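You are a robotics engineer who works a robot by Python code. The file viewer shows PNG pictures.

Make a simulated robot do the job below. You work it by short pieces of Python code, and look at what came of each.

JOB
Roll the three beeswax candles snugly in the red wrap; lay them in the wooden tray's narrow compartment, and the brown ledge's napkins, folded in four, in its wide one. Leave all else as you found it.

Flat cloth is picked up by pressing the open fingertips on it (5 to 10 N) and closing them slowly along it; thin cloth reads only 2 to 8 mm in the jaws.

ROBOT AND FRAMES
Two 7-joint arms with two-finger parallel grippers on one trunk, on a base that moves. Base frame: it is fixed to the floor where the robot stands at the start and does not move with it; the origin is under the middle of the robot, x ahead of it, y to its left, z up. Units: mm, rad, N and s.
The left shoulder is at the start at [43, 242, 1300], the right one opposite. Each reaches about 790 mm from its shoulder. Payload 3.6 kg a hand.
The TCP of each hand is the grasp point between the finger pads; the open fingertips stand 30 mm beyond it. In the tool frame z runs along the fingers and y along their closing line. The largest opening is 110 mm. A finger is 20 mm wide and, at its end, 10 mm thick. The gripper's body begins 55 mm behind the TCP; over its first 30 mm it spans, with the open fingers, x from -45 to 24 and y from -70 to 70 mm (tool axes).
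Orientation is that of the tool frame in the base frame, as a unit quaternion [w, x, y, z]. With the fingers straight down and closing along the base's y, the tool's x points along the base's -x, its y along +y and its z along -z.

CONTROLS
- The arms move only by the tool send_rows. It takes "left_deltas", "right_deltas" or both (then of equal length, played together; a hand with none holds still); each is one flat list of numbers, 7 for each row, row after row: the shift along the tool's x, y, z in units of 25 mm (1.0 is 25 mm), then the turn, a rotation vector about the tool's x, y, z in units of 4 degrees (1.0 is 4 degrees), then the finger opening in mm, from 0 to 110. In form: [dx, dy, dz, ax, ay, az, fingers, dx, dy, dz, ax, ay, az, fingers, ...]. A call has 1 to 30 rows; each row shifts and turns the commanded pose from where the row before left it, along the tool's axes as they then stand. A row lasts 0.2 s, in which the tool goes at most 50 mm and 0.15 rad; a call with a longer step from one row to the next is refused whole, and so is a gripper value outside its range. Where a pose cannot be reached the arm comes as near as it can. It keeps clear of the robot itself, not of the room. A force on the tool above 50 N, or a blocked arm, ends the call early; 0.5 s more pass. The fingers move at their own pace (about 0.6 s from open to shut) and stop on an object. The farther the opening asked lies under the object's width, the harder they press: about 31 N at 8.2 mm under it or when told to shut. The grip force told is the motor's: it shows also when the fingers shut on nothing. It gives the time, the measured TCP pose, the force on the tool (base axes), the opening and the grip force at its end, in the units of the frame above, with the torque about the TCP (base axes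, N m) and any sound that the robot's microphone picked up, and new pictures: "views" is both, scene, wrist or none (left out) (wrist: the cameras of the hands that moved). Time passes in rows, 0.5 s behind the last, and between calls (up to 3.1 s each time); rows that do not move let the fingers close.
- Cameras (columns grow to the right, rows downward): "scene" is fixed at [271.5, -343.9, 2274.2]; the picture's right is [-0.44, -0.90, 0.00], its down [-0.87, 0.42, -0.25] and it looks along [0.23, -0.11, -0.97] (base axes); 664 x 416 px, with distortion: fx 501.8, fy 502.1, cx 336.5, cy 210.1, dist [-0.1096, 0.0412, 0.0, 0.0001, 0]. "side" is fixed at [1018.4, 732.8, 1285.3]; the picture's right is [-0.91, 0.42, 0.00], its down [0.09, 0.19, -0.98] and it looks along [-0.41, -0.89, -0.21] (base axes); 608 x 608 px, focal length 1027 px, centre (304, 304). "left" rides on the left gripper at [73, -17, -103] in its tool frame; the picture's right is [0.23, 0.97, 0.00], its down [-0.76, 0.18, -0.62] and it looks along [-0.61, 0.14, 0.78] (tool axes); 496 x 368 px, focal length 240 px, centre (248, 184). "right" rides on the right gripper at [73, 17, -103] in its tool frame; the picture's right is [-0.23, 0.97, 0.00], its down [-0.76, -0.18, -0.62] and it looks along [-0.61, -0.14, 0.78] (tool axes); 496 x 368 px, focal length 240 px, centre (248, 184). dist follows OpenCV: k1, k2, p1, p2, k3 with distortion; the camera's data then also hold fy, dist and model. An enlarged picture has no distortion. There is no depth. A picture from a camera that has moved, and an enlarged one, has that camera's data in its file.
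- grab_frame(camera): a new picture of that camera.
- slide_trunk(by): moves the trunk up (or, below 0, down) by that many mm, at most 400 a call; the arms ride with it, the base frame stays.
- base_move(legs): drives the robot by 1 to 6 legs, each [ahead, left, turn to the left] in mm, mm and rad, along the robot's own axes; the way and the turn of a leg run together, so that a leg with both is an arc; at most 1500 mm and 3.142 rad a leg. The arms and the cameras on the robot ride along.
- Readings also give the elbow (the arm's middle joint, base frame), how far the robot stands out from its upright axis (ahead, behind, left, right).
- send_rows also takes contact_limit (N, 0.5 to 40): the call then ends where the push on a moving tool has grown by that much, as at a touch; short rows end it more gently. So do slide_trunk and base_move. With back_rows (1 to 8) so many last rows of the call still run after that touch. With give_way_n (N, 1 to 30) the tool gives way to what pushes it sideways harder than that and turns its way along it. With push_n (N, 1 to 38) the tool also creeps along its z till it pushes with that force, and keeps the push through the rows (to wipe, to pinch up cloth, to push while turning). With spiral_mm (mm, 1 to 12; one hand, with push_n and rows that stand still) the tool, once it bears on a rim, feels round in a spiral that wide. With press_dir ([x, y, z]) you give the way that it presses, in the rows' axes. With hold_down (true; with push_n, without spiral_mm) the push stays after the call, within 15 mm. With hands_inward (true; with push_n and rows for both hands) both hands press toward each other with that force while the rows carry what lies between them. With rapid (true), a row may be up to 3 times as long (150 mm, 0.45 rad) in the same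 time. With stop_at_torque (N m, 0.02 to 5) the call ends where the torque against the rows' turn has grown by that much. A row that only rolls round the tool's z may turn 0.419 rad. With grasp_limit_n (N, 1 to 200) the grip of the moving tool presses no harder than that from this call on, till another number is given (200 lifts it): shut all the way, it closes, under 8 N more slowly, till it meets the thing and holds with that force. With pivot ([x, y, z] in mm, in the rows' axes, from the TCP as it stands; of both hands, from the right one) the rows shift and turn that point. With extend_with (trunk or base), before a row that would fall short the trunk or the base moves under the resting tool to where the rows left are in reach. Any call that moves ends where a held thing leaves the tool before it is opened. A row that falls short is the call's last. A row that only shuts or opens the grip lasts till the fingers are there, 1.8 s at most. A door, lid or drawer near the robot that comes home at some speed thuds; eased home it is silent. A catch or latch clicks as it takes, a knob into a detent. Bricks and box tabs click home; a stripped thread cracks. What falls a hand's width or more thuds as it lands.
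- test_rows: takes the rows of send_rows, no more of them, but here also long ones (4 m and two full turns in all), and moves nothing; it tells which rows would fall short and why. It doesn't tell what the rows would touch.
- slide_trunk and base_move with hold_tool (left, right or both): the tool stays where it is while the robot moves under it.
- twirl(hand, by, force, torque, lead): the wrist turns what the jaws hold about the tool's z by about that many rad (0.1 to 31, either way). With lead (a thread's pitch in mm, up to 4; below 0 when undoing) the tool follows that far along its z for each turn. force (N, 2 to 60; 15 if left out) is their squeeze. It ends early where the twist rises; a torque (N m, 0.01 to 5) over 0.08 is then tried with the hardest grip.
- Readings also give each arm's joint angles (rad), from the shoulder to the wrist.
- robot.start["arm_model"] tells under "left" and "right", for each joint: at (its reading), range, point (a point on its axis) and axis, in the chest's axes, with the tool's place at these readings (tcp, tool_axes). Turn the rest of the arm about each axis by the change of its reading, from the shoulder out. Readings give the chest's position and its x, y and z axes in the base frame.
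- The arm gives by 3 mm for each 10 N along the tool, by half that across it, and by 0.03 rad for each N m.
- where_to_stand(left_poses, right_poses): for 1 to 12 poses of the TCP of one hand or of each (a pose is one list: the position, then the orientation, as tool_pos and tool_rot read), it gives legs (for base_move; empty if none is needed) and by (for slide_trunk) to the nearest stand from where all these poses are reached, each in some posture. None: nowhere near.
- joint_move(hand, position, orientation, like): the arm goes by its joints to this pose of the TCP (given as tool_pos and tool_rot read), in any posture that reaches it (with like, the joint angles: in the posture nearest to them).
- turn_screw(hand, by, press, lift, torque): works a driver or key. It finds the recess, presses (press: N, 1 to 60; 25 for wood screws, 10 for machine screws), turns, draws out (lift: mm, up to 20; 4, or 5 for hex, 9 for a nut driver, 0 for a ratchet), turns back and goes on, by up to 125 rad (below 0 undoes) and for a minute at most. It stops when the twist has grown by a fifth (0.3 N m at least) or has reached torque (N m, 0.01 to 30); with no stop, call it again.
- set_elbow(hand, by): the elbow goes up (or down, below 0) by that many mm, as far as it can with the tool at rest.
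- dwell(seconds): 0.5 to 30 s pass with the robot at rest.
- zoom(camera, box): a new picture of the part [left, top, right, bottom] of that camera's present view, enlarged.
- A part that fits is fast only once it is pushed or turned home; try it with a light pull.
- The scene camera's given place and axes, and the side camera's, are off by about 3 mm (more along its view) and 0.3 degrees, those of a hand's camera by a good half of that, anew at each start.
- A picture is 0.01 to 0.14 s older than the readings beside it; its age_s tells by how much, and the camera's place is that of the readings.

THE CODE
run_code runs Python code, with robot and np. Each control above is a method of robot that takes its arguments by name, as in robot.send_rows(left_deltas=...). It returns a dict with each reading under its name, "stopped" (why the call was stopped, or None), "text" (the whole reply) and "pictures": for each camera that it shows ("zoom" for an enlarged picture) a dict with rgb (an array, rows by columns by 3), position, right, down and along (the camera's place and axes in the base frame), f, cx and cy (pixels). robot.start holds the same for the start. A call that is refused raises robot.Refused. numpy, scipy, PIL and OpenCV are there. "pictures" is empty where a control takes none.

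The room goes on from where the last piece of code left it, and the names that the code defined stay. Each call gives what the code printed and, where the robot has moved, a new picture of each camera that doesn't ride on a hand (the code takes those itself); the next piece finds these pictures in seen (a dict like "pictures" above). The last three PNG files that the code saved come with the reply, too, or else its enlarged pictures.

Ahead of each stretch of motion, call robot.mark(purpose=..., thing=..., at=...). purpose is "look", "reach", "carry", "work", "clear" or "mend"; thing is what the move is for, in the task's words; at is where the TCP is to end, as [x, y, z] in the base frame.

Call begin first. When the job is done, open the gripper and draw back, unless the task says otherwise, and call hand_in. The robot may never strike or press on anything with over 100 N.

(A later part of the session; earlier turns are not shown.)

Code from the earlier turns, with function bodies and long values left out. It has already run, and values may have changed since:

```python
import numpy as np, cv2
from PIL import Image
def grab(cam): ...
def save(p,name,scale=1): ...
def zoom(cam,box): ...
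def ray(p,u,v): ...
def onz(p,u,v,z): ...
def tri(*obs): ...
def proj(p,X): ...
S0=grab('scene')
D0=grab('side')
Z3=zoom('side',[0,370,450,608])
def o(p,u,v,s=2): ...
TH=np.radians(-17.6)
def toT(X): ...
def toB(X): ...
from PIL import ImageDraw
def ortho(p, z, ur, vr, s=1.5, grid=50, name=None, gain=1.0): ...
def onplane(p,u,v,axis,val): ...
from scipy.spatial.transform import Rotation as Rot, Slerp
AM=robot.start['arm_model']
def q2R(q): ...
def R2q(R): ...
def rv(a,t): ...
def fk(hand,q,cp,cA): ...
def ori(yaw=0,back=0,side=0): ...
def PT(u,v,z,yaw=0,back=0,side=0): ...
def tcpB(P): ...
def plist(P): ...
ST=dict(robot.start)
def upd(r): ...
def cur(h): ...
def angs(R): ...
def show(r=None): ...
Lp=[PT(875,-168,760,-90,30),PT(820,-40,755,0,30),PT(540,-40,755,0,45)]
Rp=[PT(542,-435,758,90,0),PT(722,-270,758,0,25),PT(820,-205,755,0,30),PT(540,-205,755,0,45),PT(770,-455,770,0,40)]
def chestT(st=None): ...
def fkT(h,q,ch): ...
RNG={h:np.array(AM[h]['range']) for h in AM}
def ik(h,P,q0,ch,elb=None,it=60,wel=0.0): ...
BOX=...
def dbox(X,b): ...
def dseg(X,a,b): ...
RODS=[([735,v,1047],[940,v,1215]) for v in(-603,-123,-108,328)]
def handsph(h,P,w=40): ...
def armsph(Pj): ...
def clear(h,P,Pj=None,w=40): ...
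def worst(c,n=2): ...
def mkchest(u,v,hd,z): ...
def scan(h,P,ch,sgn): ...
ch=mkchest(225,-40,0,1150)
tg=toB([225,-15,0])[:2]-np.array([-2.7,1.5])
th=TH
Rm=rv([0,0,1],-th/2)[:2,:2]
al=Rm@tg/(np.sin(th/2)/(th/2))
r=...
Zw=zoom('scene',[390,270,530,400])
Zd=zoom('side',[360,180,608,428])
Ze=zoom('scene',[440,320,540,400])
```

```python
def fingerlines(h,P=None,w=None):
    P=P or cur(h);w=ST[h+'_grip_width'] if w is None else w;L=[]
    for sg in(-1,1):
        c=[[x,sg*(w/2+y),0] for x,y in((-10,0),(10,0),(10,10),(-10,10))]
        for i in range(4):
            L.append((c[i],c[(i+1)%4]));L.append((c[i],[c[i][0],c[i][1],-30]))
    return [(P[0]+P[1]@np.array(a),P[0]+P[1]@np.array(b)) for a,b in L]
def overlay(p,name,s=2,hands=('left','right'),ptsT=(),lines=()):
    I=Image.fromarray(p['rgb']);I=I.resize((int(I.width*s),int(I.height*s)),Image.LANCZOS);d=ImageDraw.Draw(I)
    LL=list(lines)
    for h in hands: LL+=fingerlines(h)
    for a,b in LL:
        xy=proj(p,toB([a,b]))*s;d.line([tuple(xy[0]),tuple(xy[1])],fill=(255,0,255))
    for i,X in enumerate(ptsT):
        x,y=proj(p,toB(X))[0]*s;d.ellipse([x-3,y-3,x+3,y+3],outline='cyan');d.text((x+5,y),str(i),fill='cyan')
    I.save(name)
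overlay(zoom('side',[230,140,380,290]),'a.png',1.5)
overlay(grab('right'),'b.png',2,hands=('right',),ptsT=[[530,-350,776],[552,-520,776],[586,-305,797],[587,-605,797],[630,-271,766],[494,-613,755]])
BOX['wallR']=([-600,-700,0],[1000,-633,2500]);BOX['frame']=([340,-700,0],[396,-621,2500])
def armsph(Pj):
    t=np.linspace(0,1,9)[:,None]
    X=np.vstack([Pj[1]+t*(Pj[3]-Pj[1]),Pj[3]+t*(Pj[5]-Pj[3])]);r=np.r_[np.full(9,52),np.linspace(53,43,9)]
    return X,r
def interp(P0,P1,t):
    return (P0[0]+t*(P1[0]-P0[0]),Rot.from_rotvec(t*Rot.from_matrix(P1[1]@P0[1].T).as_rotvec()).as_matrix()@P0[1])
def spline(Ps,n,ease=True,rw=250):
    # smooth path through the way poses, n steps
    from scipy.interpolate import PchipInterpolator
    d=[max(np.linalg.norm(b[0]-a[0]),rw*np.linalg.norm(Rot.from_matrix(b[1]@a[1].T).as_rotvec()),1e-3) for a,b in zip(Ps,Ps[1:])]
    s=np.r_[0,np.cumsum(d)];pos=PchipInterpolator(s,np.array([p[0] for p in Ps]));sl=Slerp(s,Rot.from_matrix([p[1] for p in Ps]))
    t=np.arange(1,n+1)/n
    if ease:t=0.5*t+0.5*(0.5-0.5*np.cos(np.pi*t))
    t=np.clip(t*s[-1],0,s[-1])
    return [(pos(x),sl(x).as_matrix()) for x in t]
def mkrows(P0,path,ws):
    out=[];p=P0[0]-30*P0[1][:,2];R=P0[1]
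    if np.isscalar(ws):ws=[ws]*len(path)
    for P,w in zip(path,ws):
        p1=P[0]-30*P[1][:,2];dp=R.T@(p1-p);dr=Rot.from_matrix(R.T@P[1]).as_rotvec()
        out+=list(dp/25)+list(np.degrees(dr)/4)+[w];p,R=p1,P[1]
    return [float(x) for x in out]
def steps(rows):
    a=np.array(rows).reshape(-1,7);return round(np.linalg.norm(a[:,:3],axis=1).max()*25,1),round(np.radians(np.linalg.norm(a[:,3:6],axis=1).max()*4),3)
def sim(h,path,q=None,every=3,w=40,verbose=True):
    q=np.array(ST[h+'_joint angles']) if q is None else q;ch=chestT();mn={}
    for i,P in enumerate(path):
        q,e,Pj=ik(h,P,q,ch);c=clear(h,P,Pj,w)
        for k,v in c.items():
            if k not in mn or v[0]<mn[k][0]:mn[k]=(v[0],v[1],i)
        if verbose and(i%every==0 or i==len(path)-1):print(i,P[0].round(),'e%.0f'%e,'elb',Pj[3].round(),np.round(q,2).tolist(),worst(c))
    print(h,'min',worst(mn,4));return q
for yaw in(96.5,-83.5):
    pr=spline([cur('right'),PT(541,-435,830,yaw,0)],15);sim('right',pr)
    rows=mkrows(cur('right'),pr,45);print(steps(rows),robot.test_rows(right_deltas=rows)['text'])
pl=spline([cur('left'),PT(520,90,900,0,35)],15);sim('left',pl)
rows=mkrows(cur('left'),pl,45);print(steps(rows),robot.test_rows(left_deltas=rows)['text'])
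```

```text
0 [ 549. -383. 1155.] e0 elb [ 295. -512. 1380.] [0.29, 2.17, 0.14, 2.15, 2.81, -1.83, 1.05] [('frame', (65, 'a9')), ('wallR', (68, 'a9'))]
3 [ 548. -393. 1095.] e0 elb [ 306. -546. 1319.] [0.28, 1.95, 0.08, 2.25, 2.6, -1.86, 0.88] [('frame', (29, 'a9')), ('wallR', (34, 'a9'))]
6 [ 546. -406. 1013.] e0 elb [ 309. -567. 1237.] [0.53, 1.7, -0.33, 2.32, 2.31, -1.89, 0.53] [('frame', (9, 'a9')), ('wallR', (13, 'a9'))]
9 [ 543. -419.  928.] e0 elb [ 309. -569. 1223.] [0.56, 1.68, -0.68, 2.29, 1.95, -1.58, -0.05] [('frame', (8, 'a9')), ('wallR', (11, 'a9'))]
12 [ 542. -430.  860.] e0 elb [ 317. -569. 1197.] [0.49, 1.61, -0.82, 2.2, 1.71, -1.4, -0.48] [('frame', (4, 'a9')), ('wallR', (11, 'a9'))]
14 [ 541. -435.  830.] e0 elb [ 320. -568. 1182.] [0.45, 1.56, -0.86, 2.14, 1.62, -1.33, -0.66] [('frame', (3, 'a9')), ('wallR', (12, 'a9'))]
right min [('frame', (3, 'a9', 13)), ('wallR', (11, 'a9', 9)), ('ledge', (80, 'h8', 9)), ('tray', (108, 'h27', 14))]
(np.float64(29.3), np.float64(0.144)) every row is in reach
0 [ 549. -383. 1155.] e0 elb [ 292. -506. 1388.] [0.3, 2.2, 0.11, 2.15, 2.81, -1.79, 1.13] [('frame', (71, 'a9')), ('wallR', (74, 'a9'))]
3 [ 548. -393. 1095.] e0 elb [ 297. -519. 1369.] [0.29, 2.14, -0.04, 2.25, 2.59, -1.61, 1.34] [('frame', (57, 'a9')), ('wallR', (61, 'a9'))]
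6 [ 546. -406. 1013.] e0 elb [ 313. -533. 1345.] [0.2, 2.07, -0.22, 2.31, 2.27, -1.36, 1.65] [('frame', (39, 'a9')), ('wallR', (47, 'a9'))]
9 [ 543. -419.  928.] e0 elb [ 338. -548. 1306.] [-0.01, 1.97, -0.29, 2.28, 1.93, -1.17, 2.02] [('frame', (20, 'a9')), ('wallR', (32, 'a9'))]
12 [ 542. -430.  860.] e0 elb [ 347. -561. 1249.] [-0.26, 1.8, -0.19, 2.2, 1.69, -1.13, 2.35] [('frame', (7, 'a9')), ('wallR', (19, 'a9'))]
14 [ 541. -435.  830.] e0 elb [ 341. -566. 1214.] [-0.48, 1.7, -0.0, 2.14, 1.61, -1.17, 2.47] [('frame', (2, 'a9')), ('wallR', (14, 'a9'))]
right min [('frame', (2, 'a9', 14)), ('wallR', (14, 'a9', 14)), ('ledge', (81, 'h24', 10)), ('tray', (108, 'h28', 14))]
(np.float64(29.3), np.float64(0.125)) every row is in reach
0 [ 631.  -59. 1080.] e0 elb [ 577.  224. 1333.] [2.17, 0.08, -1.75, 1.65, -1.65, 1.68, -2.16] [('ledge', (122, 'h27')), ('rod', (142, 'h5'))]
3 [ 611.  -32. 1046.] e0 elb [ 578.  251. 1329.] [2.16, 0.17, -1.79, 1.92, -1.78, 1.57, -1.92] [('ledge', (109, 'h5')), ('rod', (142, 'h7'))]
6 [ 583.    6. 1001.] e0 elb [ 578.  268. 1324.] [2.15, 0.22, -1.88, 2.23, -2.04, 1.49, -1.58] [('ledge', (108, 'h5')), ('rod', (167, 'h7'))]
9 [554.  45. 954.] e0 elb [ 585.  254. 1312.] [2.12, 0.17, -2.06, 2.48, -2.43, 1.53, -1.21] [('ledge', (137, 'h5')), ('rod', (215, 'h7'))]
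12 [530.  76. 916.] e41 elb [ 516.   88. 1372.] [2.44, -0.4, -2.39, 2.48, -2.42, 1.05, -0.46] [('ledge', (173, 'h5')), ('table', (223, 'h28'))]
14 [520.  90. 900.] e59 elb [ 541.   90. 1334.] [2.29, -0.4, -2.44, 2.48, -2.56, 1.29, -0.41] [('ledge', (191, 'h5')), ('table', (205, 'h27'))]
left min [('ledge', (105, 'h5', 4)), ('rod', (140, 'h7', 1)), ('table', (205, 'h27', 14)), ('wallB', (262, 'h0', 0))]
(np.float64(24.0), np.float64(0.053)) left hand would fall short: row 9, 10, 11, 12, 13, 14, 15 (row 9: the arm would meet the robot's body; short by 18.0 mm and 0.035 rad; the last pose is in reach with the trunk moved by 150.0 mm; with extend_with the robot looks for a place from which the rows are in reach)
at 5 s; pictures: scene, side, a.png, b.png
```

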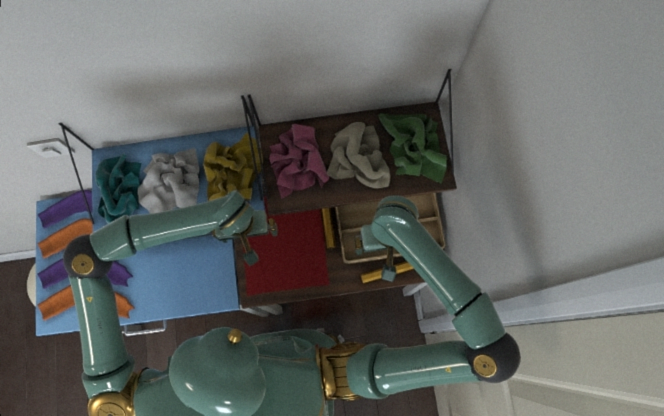

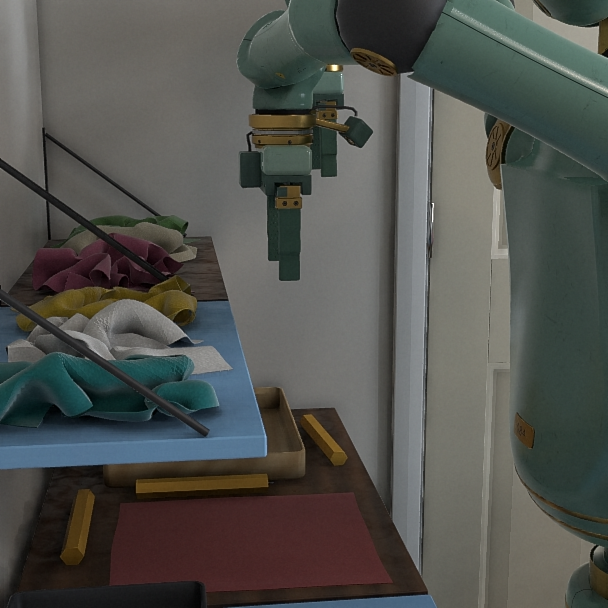

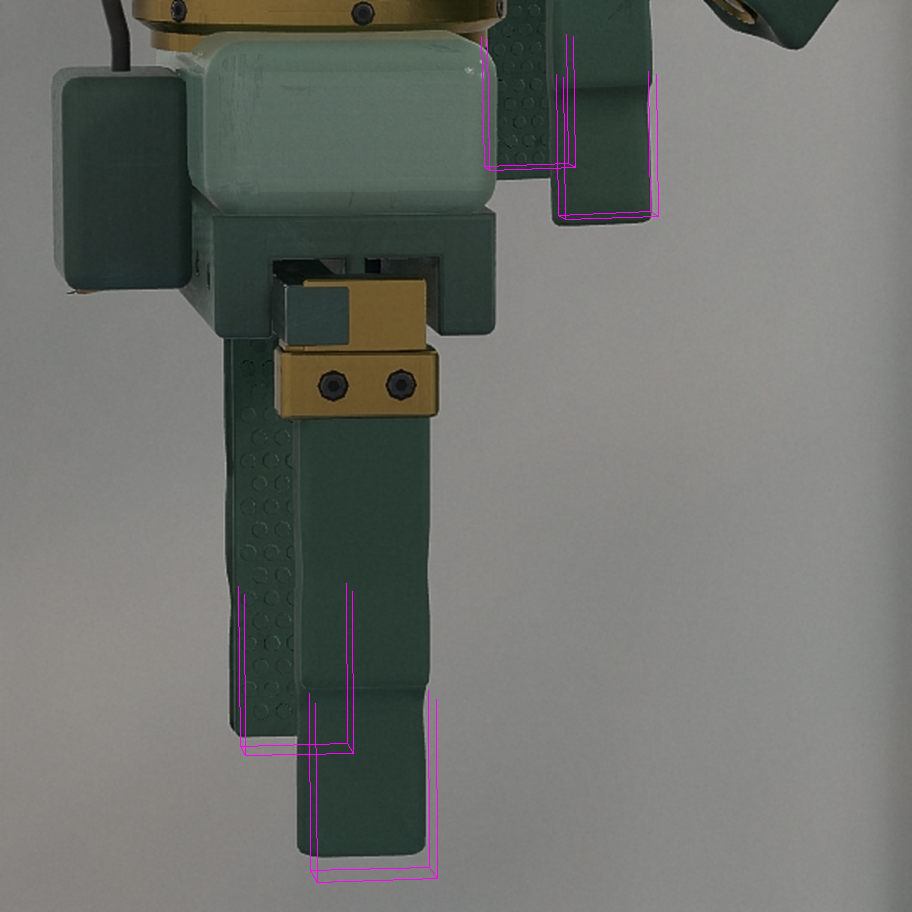

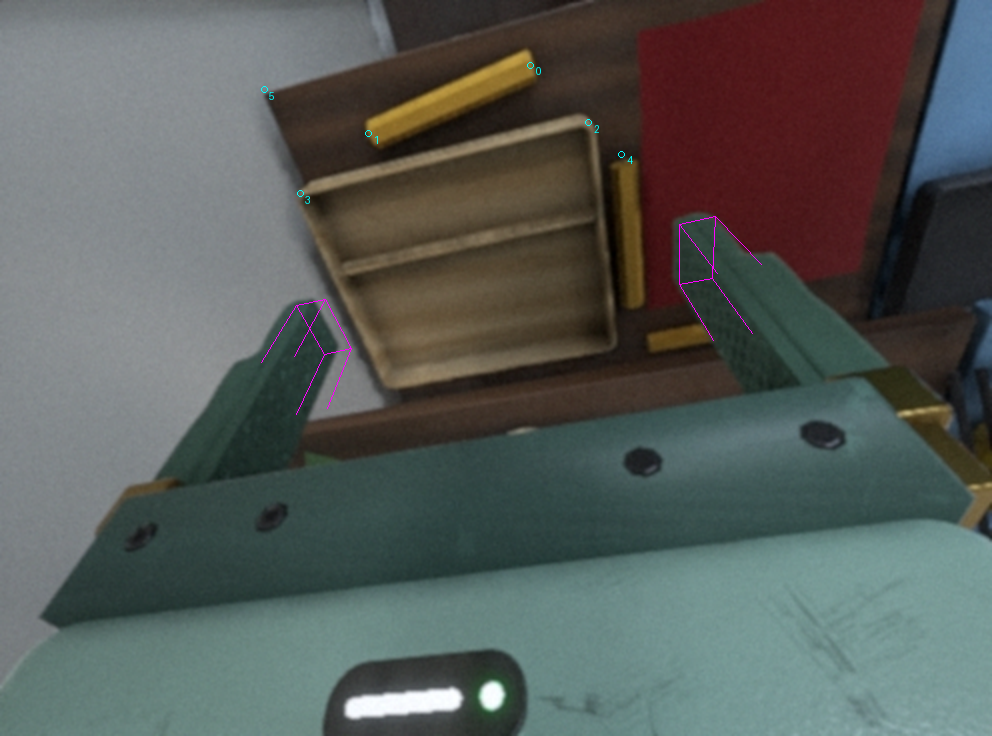

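```python
ch=chestT();ch=(ch[0]+np.array([0,40,0]),ch[1])
def family(h,P,ch,sgn,n=5):
    # walk the elbow's circle
    rs=np.random.RandomState(1);res=[]
    for k in range(30):
        q0=RNG[h][:,0]+(RNG[h][:,1]-RNG[h][:,0])*rs.uniform(.1,.9,7);q0[5]=sgn*abs(q0[5])
        q,e,Pj=ik(h,P,q0,ch,it=40)
        if e<1 and q[5]*sgn>0: res.append((Pj[3][2],q,Pj))
    res.sort(key=lambda x:x[0]);last=-1e9
    for z,q,Pj in res:
        if z-last>60: print('   elb',Pj[3].round(),np.round(q,2).tolist(),worst(clear(h,P,Pj),1));last=z
for P in [PT(540,-42,755,0,10),PT(695,-42,780,0,25),PT(820,-42,755,0,33),PT(570,-42,765,0,15),PT(540,100,755,0,0),PT(600,60,1000,0,20)]:
    for sg in(1,-1):
        print('left',sg,P[0],angs(P[1]));family('left',P,ch,sg)
```

```text
left 1 [540. -42. 755.] [ 0. 10.  0.]
   elb [393. 218. 905.] [0.42, -0.07, -1.13, 1.72, 2.36, 2.32, -2.84] [('table', (73, 'h27'))]
   elb [ 561.  233. 1038.] [1.19, -0.02, -1.88, 1.72, -2.83, 1.74, -1.78] [('table', (73, 'h27'))]
   elb [ 588.  184. 1131.] [1.54, -0.2, -2.21, 1.72, -2.4, 1.3, -1.37] [('table', (73, 'h27'))]
left -1 [540. -42. 755.] [ 0. 10.  0.]
   elb [347. 192. 899.] [0.26, -0.17, -0.98, 1.72, 0.7, -2.3, 1.79] [('table', (73, 'h27'))]
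   elb [ 563.  232. 1041.] [1.2, -0.02, -1.89, 1.72, 1.38, -1.73, 2.43] [('table', (73, 'h27'))]
   elb [ 587.  166. 1155.] [1.62, -0.26, -2.29, 1.72, 1.49, -1.17, 2.51] [('table', (73, 'h27'))]
left 1 [695. -42. 780.] [ 0. 25.  0.]
   elb [438. 191. 931.] [0.57, -0.17, -0.93, 1.45, 2.41, 1.93, -2.83] [('ledge', (50, 'h0'))]
   elb [ 592.  210. 1121.] [1.5, -0.1, -2.08, 1.45, -2.61, 1.37, -1.67] [('ledge', (46, 'a14'))]
left -1 [695. -42. 780.] [ 0. 25.  0.]
   elb [402. 160. 925.] [0.44, -0.29, -0.75, 1.45, 0.3, -1.88, 1.35] [('ledge', (50, 'h0'))]
   elb [ 569.  236. 1052.] [1.23, -0.01, -1.75, 1.45, 1.16, -1.64, 2.13] [('ledge', (50, 'h0'))]
left 1 [820. -42. 755.] [ 0. 33.  0.]
   elb [495. 157. 985.] [0.82, -0.29, -0.84, 0.83, 2.65, 1.33, -2.59] [('bin', (31, 'h25'))]
   elb [ 569.  173. 1082.] [1.35, -0.22, -2.04, 0.83, -2.55, 1.07, -1.9] [('ledge', (8, 'a14'))]
left -1 [820. -42. 755.] [ 0. 33.  0.]
   elb [476. 136. 979.] [0.74, -0.38, -0.58, 0.83, 0.03, -1.29, 1.14] [('bin', (31, 'h25'))]
   elb [ 563.  181. 1064.] [1.27, -0.19, -1.86, 0.83, 1.04, -1.15, 1.76] [('ledge', (15, 'a14'))]
left 1 [570. -42. 765.] [ 0. 15.  0.]
   elb [396. 213. 907.] [0.43, -0.09, -1.1, 1.71, 2.31, 2.26, -2.87] [('table', (81, 'h27'))]
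   elb [ 577.  224. 1071.] [1.32, -0.05, -1.96, 1.71, -2.77, 1.65, -1.68] [('ledge', (63, 'a9'))]
   elb [ 591.  183. 1142.] [1.58, -0.2, -2.21, 1.71, -2.45, 1.32, -1.36] [('ledge', (81, 'a11'))]
left -1 [570. -42. 765.] [ 0. 15.  0.]
   elb [361. 193. 902.] [0.3, -0.16, -0.98, 1.71, 0.63, -2.24, 1.74] [('table', (81, 'h27'))]
   elb [ 557.  239. 1031.] [1.16, 0.0, -1.81, 1.71, 1.31, -1.82, 2.41] [('ledge', (81, 'a9'))]
left 1 [540. 100. 755.] [ 0. -0.  0.]
   elb [302. 238. 887.] [0.08, -0.04, -0.55, 2.01, 1.99, 2.62, 2.58] [('table', (74, 'h27'))]
   elb [ 553.  377. 1060.] [1.24, 0.45, -1.87, 2.01, -2.65, 1.59, -1.91] [('table', (74, 'h27'))]
   elb [ 602.  312. 1163.] [1.65, 0.21, -2.34, 2.01, -2.31, 1.06, -1.45] [('ledge', (72, 'a12'))]
left -1 [540. 100. 755.] [ 0. -0.  0.]
   elb [298. 233. 887.] [0.07, -0.06, -0.54, 2.01, 0.98, -2.61, 1.57] [('table', (74, 'h27'))]
   elb [477. 383. 972.] [0.8, 0.47, -1.38, 2.01, 1.42, -2.03, 2.1] [('table', (74, 'h27'))]
   elb [ 550.  378. 1056.] [1.22, 0.45, -1.85, 2.01, 1.43, -1.61, 2.17] [('table', (74, 'h27'))]
left 1 [ 600.   60. 1000.] [ 0. 20.  0.]
   elb [ 598.  337. 1167.] [1.59, 0.32, -1.44, 2.26, -2.78, 2.3, -2.12] [('ledge', (99, 'a9'))]
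   elb [ 591.  334. 1275.] [1.98, 0.3, -1.77, 2.26, -2.31, 1.74, -1.7] [('ledge', (100, 'h5'))]
left -1 [ 600.   60. 1000.] [ 0. 20.  0.]
   elb [ 597.  336. 1157.] [1.55, 0.31, -1.41, 2.26, 2.07, -2.36, 2.73] [('ledge', (92, 'a9'))]
   elb [ 597.  339. 1238.] [1.84, 0.32, -1.66, 2.26, 1.94, -1.92, 2.56] [('ledge', (100, 'h5'))]
   elb [ 567.  310. 1347.] [2.24, 0.22, -1.99, 2.26, 1.86, -1.37, 2.41] [('ledge', (100, 'h5'))]
   elb [ 516.  257. 1419.] [2.54, 0.04, -2.23, 2.26, 1.85, -0.92, 2.27] [('ledge', (100, 'h5'))]
at 5 s; pictures: none, as the robot has not moved
```

```python
def mark(purpose,thing,P): robot.mark(purpose=purpose,thing=thing,at=[float(x) for x in tcpB(P)[0]])
CMD={}
def go(L=None,R=None,wl=None,wr=None,test=True,**kw):
    a={}
    for h,path,w in(('left',L,wl),('right',R,wr)):
        if path is None: continue
        if w is None: w=WCMD[h]
        a[h+'_deltas']=mkrows(cur(h),path,w)
    if test:
        t=robot.test_rows(**a)['text']
        if t!='every row is in reach': print('NOT SENT:',t);return None
    for h in('left','right'):
        if h+'_deltas' in a: WCMD[h]=a[h+'_deltas'][-1]
    r=robot.send_rows(**a,**kw);show(r)
    extra=[l for l in r['text'].split('\n') if not l.startswith(('time','left_','right_','trunk tr','robot x','stands','chest'))]
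    if extra:print(extra)
    for h,path in(('left',L),('right',R)):
        if path is not None:
            P=cur(h);print(h,'err',P[0]-path[-1][0],worst(clear(h,P,fkT(h,ST[h+'_joint angles'],chestT())[2]),3))
    return r
WCMD={'left':110,'right':110}
Pt=PT(541,-435,815,97,0)
mark('reach','beeswax candle',PT(541,-435,758,97,0))
r=robot.base_move(legs=[[0,40,0]]);show(r);print(ST['robot x, y, heading'],chestT()[0])
n=16
pr=spline([cur('right'),Pt],n);pl=spline([cur('left'),PT(590,120,1020,0,0)],n)
r=go(pl,pr,wl=list(np.linspace(105,40,n)),wr=list(np.linspace(105,46,n)))
R1=grab('right')
overlay(R1,'a.png',2,hands=('right',),ptsT=[[530,-350,776],[552,-520,776],[541,-435,776]])
```

```text
stopped: None t 6.3
l tip [ 636.7  -23.5 1085.9] yaw/back/side [ 0.4 -0.3  0.1] w 110.0 gf 0.1 F [-0.2  0.   0.1] elb [ 577.  258. 1334.] q [2.17, 0.06, -1.75, 1.59, -1.62, 1.72, -2.21]
r tip [ 550.3 -339.3 1167.4] yaw/back/side [ 0.2 -1.3  0.4] w 110.0 gf 0.0 F [-0.2  0.9  0.1] elb [ 292. -462. 1392.] q [0.3, 2.22, 0.14, 2.12, 2.86, -1.83, 1.09]
[221.9, -46.1, -0.306] [ 275.7   26.6 1201.1]
stopped: None t 10.0
l tip [ 590.3  118.3 1019.4] yaw/back/side [0.2 0.2 0.1] w 40.0 gf 0.0 F [-0.2  0.  -0.1] elb [ 558.  400. 1305.] q [2.12, 0.52, -1.86, 2.17, -1.78, 1.56, -2.04]
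r tip [ 539.8 -436.2  814.5] yaw/back/side [96.8 -0.2 -0.1] w 46.0 gf 0.1 F [-0.3  0.2 -0.1] elb [ 316. -529. 1192.] q [0.51, 1.6, -0.97, 2.02, 1.65, -1.2, -0.86]
["left joints allow a turn about the tool's z of: [0.873, -5.585]", "right joints allow a turn about the tool's z of: [3.84, -2.094]"]
left err [ 0.3 -1.7 -0.6] [('ledge', (88, 'h5')), ('rod', (199, 'h23')), ('wallB', (300, 'h0'))]
right err [-1.2 -1.2 -0.5] [('frame', (42, 'a9')), ('wallR', (51, 'a9')), ('tray', (92, 'h27'))]
at 10 s; pictures: scene, side, a.png
```

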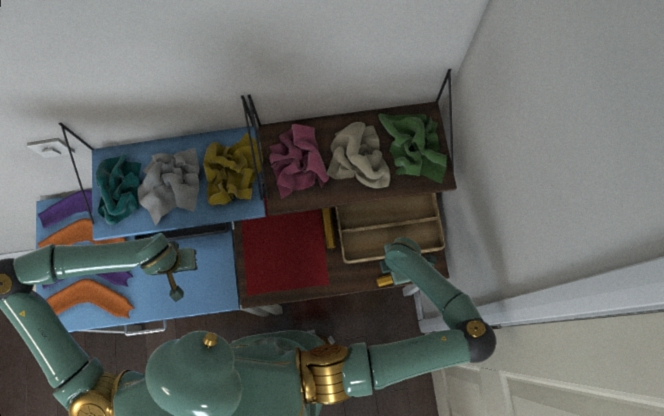

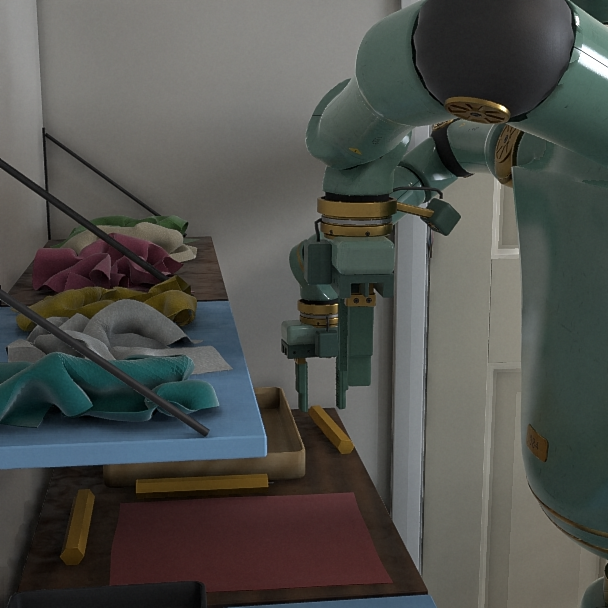

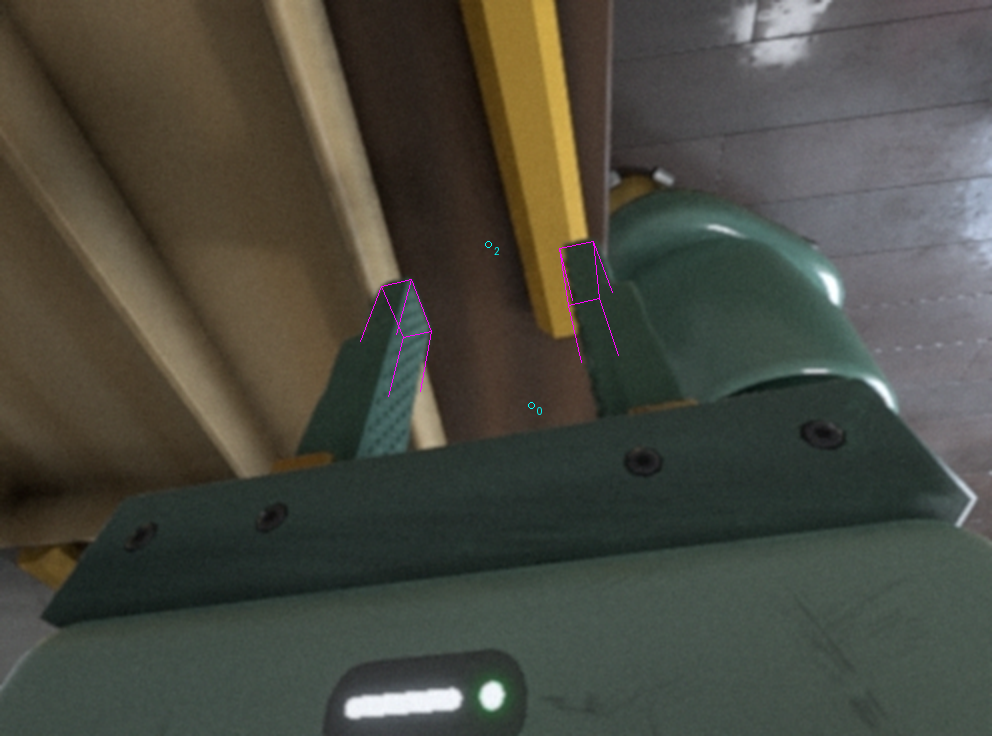

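```python
print(r['text'])
Z3b=zoom('side',[0,370,450,608])
a=np.hstack([Z3['rgb'][280:608,250:608],Z3b['rgb'][280:608,250:608]]);save(a,'a.png',2)
Z2b=zoom('scene',[325,180,465,295]);save(Z2b,'b.png',1.5)
R1b=grab('right');ortho(R1b,776,(470,640),(-620,-280),s=3,grid=20,name='c.png')
print(np.abs(R1b['rgb'].astype(int)-R1['rgb']).mean())
```

```text
time: 10.0
left_tool_pos: [598.3, -65.6, 1049.4]
left_tool_rot: [0.002, 0.151, 0.989, -0.001]
left_force: [-0.2, 0.1, -0.1]
left_torque: [-0.01, -0.04, 0.0]
left_grip_width: 40.0
left_finger_force: 0.0
left_joint angles: [2.119, 0.524, -1.861, 2.171, -1.775, 1.564, -2.037]
left_elbow: [653.1, 212.2, 1305.0]
right_tool_pos: [382.7, -579.1, 844.5]
right_tool_rot: [0.0, -0.637, 0.77, 0.002]
right_force: [-0.2, 0.3, -0.1]
right_torque: [-0.04, -0.03, 0.0]
right_grip_width: 46.0
right_finger_force: 0.1
right_joint angles: [0.506, 1.604, -0.974, 2.023, 1.646, -1.201, -0.857]
right_elbow: [140.9, -599.9, 1192.0]
left joints allow a turn about the tool's z of: [0.873, -5.585]
right joints allow a turn about the tool's z of: [3.84, -2.094]
trunk travel left (down, up): [-314.0, 449.0]
robot x, y, heading: [221.8, -46.2, -0.306]
stands out: [420.0, 300.0, 440.0, 620.0]
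chest position: [270.3, -59.2, 1201.4]
chest axes: [[0.9447, -0.2987, -0.135], [0.3015, 0.9535, 0.0002], [0.1287, -0.0409, 0.9908]]
4.636105145511921
at 10 s; pictures: a.png, b.png, c.png
```

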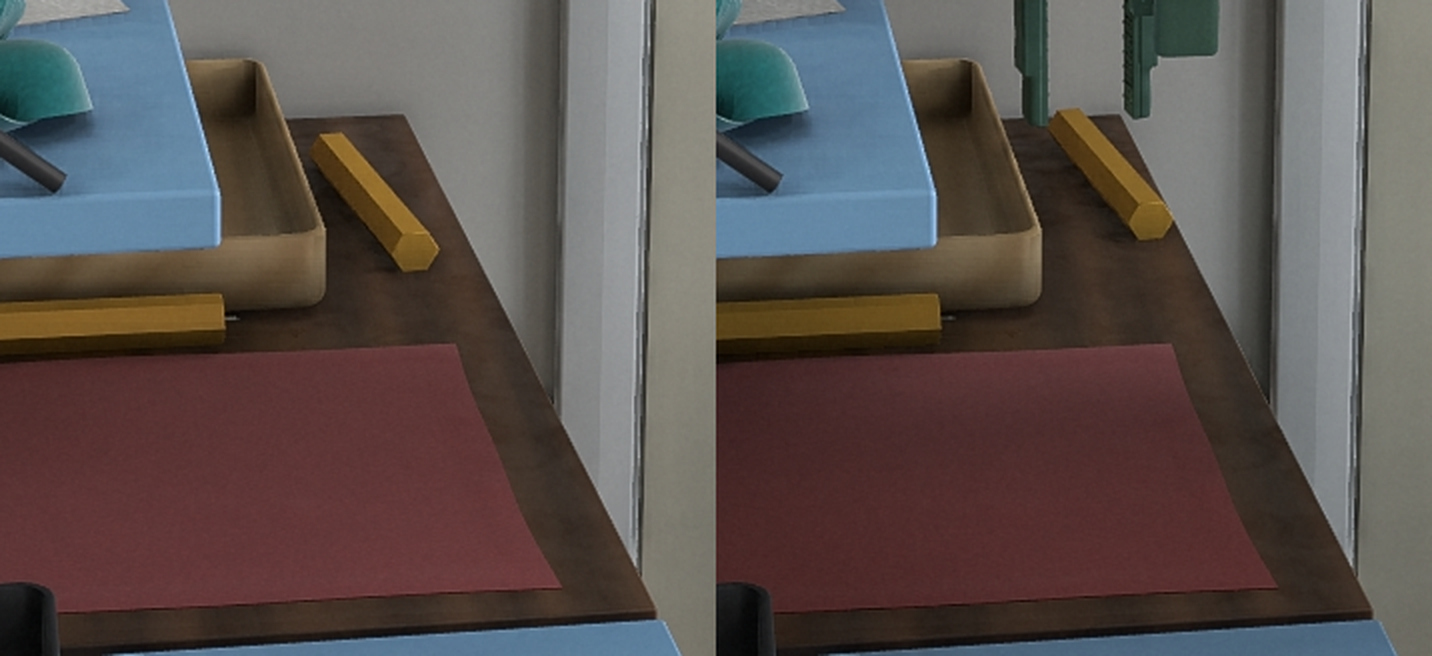

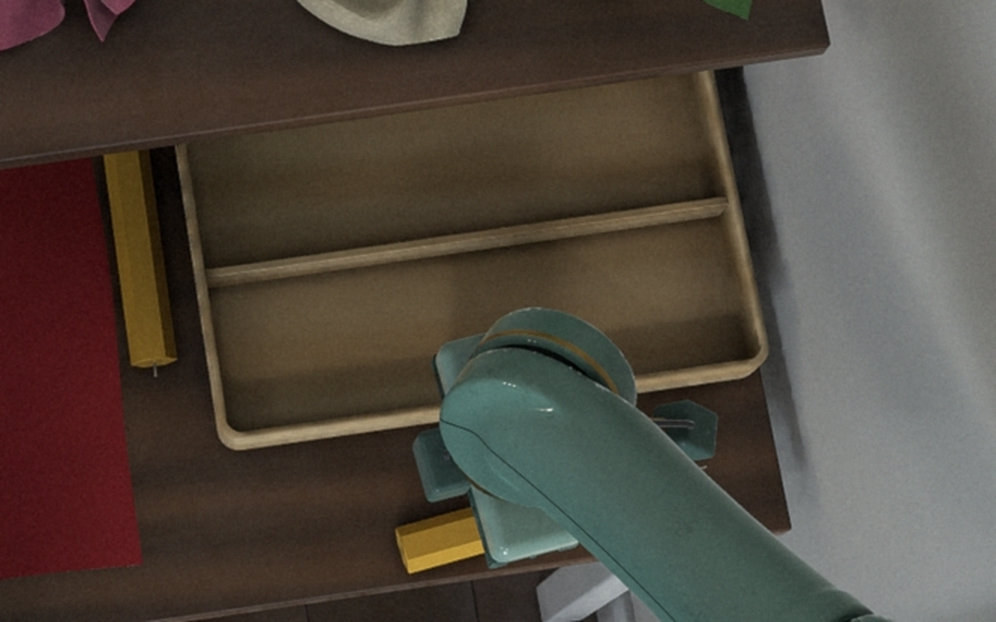

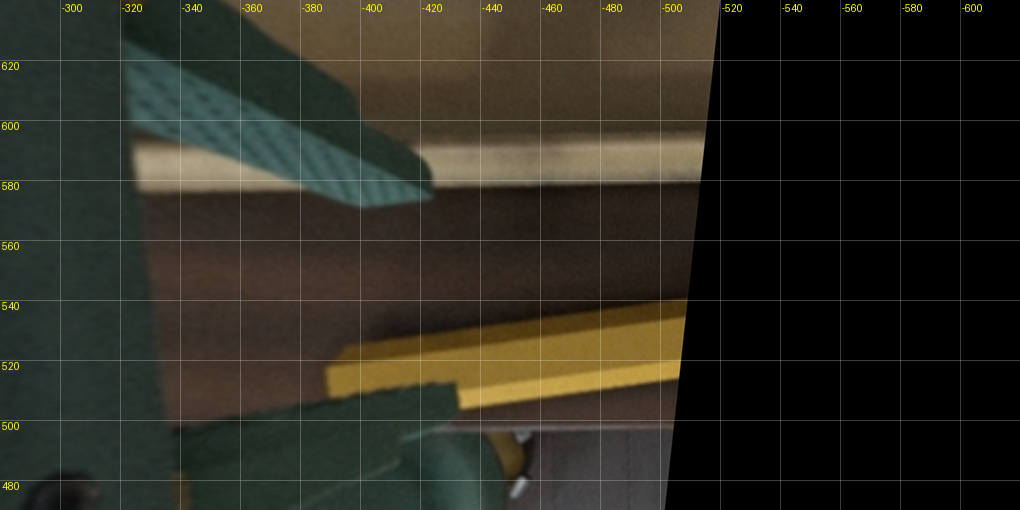

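```python
print(toT(onz(Z2b,401/1.5,545/1.5,776)))
G=PT(523,-473,764,97.3,0)
mark('reach','beeswax candle',PT(523,-473,757,97.3,0))
r=go(R=spline([cur('right'),PT(524,-471,792,97.3,0),G],6),wr=46)
R1=grab('right');overlay(R1,'a.png',2,hands=('right',),ptsT=[[512,-389,776],[523,-473,776]])
overlay(zoom('side',[280,380,380,480]),'b.png',1.2,hands=('right',))
```

```text
[ 514.8 -391.7  776. ]
stopped: None t 11.7
l tip [ 590.5  118.3 1019.5] yaw/back/side [0.2 0.2 0.1] w 40.0 gf 0.0 F [-0.2 -0.1 -0.1] elb [ 558.  399. 1306.] q [2.12, 0.52, -1.86, 2.17, -1.78, 1.56, -2.04]
r tip [ 523.9 -472.9  764.2] yaw/back/side [97.5  0.2 -0. ] w 46.0 gf 0.0 F [-0.1  0.3 -0.4] elb [ 317. -528. 1180.] q [0.43, 1.57, -1.05, 1.87, 1.57, -0.99, -1.04]
["right joints allow a turn about the tool's z of: [4.014, -1.92]"]
right err [0.9 0.1 0.2] [('frame', (43, 'a9')), ('tray', (50, 'h27')), ('wallR', (52, 'a9'))]
at 12 s; pictures: scene, side, a.png, b.png
```

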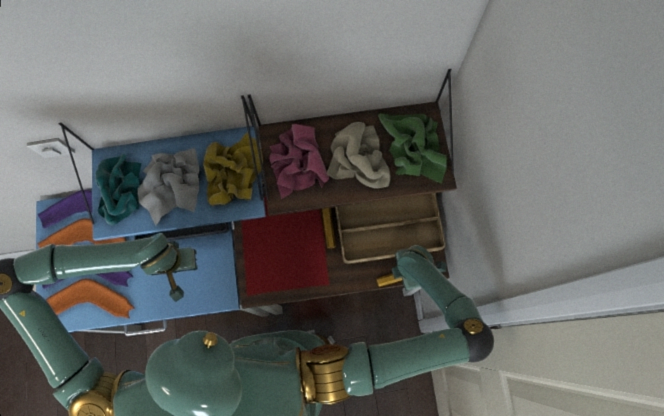

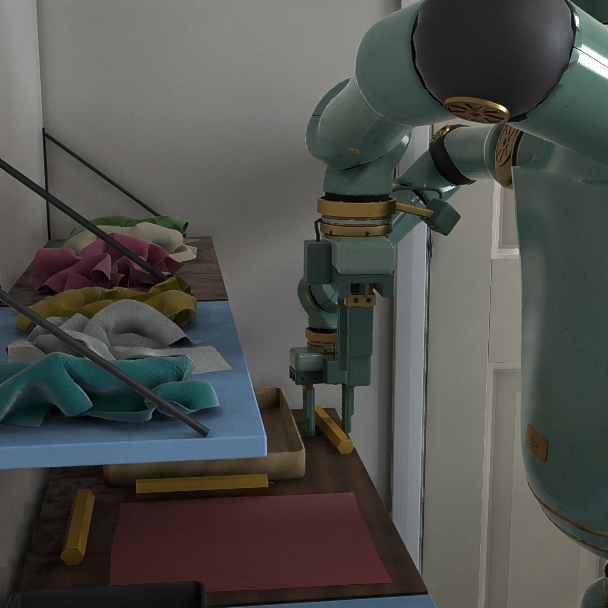

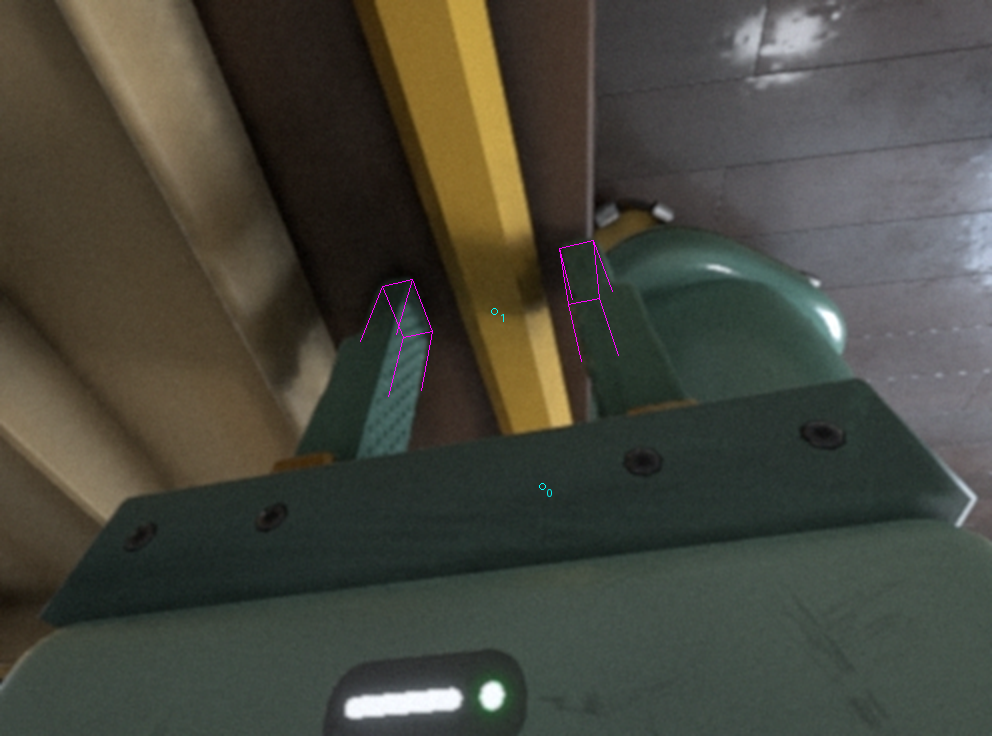

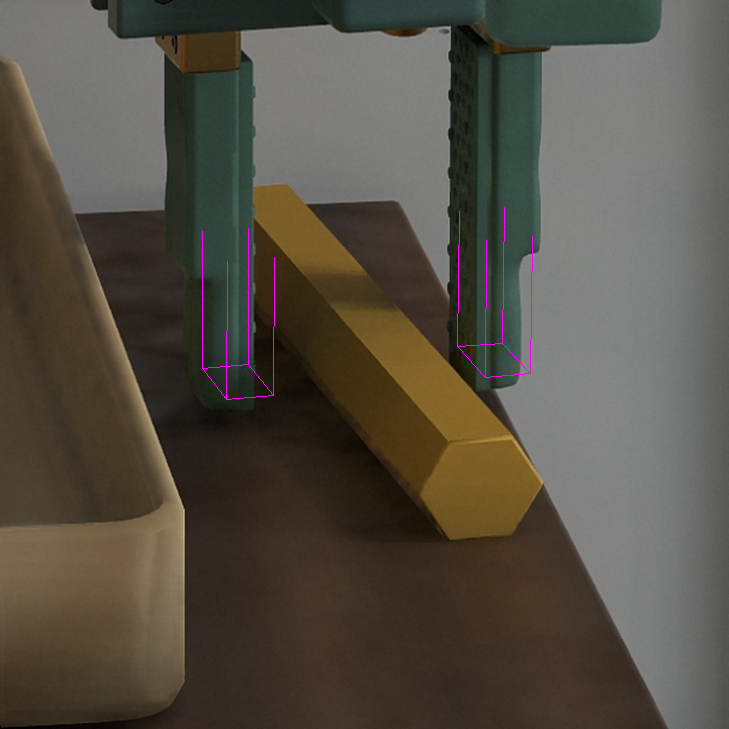

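```python
def shift(P,du=0,dv=0,dz=0): return (P[0]+np.array([du,dv,dz],float),P[1])
def lin(P0,P1,n): return [interp(P0,P1,(i+1)/n) for i in range(n)]
P=cur('right')
r=go(R=lin(P,shift(P,-1,0,-13),7),wr=46,contact_limit=2.5)
P=cur('right')
r=go(R=[shift(P,0,0,2.5)]*4,wr=[36,0,0,0],grasp_limit_n=14)
overlay(zoom('side',[280,380,380,480]),'b.png',1.2,hands=())
```

```text
stopped: stopped in row 4 (right hand): the force on the tool changed by as much as was asked; the commanded pose now lies on the row's line, as far along as the tool got t 12.9
l tip [ 590.2  118.4 1019.5] yaw/back/side [0.2 0.2 0.1] w 40.0 gf 0.1 F [-0.2 -0.1 -0.2] elb [ 558.  399. 1305.] q [2.12, 0.52, -1.86, 2.17, -1.78, 1.56, -2.04]
r tip [ 524.7 -473.1  760.5] yaw/back/side [97.5  0.2 -0. ] w 46.0 gf 0.3 F [-0.7  0.1  1.8] elb [ 317. -528. 1176.] q [0.43, 1.56, -1.05, 1.86, 1.56, -0.99, -1.04]
["right joints allow a turn about the tool's z of: [4.014, -1.92]", "stopped in row 4 (right hand): the force on the tool changed by as much as was asked; the commanded pose now lies on the row's line, as far along as the tool got"]
right err [ 1.8 -0.2  9.3] [('frame', (43, 'a9')), ('tray', (46, 'h27')), ('wallR', (52, 'a9'))]
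stopped: None t 14.8
l tip [ 590.3  118.5 1019.5] yaw/back/side [0.2 0.2 0.1] w 40.0 gf 0.1 F [-0.3 -0.1 -0.1] elb [ 558.  399. 1305.] q [2.12, 0.52, -1.86, 2.17, -1.78, 1.56, -2.04]
r tip [ 524.2 -473.   763.3] yaw/back/side [97.5  0.4  0.1] w 25.8 gf 11.2 F [-0.1  0.8  1.3] elb [ 317. -528. 1179.] q [0.43, 1.57, -1.05, 1.87, 1.56, -0.99, -1.04]
["right joints allow a turn about the tool's z of: [4.014, -1.92]"]
right err [-0.5  0.1  0.3] [('frame', (43, 'a9')), ('tray', (49, 'h27')), ('wallR', (52, 'a9'))]
at 15 s; pictures: scene, side, b.png
```

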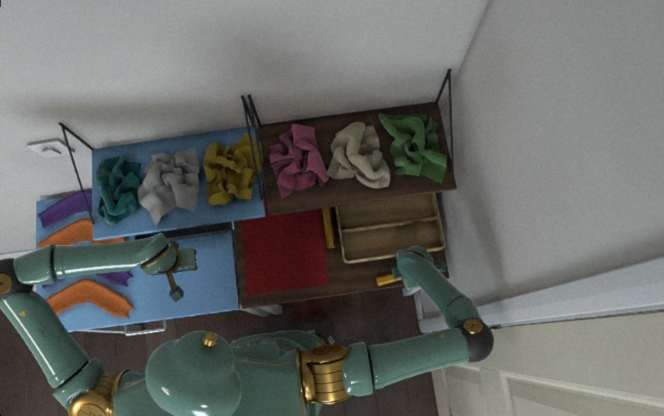

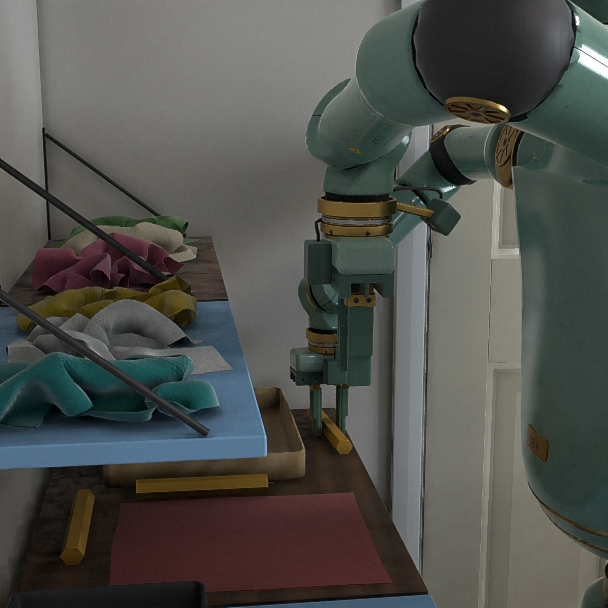

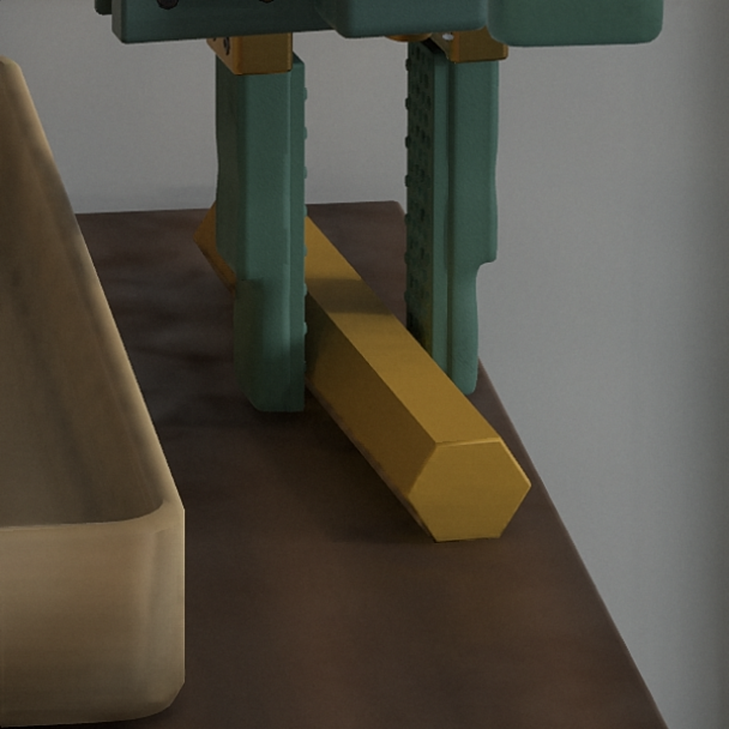

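```python
A=PT(634,-123,765.5,90,0)
mark('carry','beeswax candle',A)
path=spline([cur('right'),PT(525,-462,795,96,0),PT(548,-290,815,92,0),PT(618,-140,797,90,0),PT(633,-124,776,90,0),A],17)
sim('right',path,every=4)
r=go(R=path,wr=0)
overlay(zoom('side',[130,400,380,608]),'a.png',1.5,hands=())
save(grab('right'),'b.png',2)
```

```text
0 [ 524. -469.  780.] e0 elb [ 314. -529. 1190.] [0.44, 1.61, -1.04, 1.91, 1.59, -1.02, -1.01] [('frame', (43, 'a9')), ('wallR', (51, 'a9'))]
4 [ 530. -407.  808.] e0 elb [ 318. -528. 1184.] [0.48, 1.58, -0.98, 2.11, 1.56, -1.22, -0.68] [('frame', (42, 'a9')), ('wallR', (52, 'a9'))]
8 [ 552. -275.  815.] e0 elb [ 373. -497. 1085.] [0.62, 1.2, -0.98, 2.26, 1.56, -1.74, -0.09] [('frame', (71, 'a9')), ('wallR', (83, 'a9'))]
12 [ 601. -165.  804.] e0 elb [ 454. -415. 1017.] [0.8, 0.77, -1.1, 2.07, 1.61, -2.04, 0.22] [('ledge', (37, 'h0')), ('rod', (85, 'h0'))]
16 [ 634. -123.  766.] e0 elb [ 475. -365.  989.] [0.8, 0.58, -1.12, 1.84, 1.49, -1.99, 0.15] [('ledge', (20, 'h0')), ('rod', (61, 'h0'))]
right min [('ledge', (14, 'h0', 15)), ('frame', (42, 'a9', 4)), ('wallR', (51, 'a9', 0)), ('rod', (56, 'h0', 15))]
stopped: None t 18.7
l tip [ 590.4  118.4 1019.5] yaw/back/side [0.2 0.2 0.1] w 40.0 gf 0.1 F [-0.3 -0.1 -0.1] elb [ 558.  399. 1306.] q [2.12, 0.52, -1.86, 2.17, -1.78, 1.56, -2.04]
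r tip [ 633.7 -122.7  765.4] yaw/back/side [90.   0.  -0.4] w 25.8 gf 11.4 F [-0.   0.1 -0.6] elb [ 477. -368.  994.] q [0.82, 0.59, -1.15, 1.84, 1.49, -1.96, 0.15]
["right joints allow a turn about the tool's z of: [2.793, -3.142]"]
right err [-0.3  0.3 -0.1] [('ledge', (20, 'h0')), ('rod', (62, 'h0')), ('table', (84, 'h28'))]
at 19 s; pictures: scene, side, a.png, b.png
```

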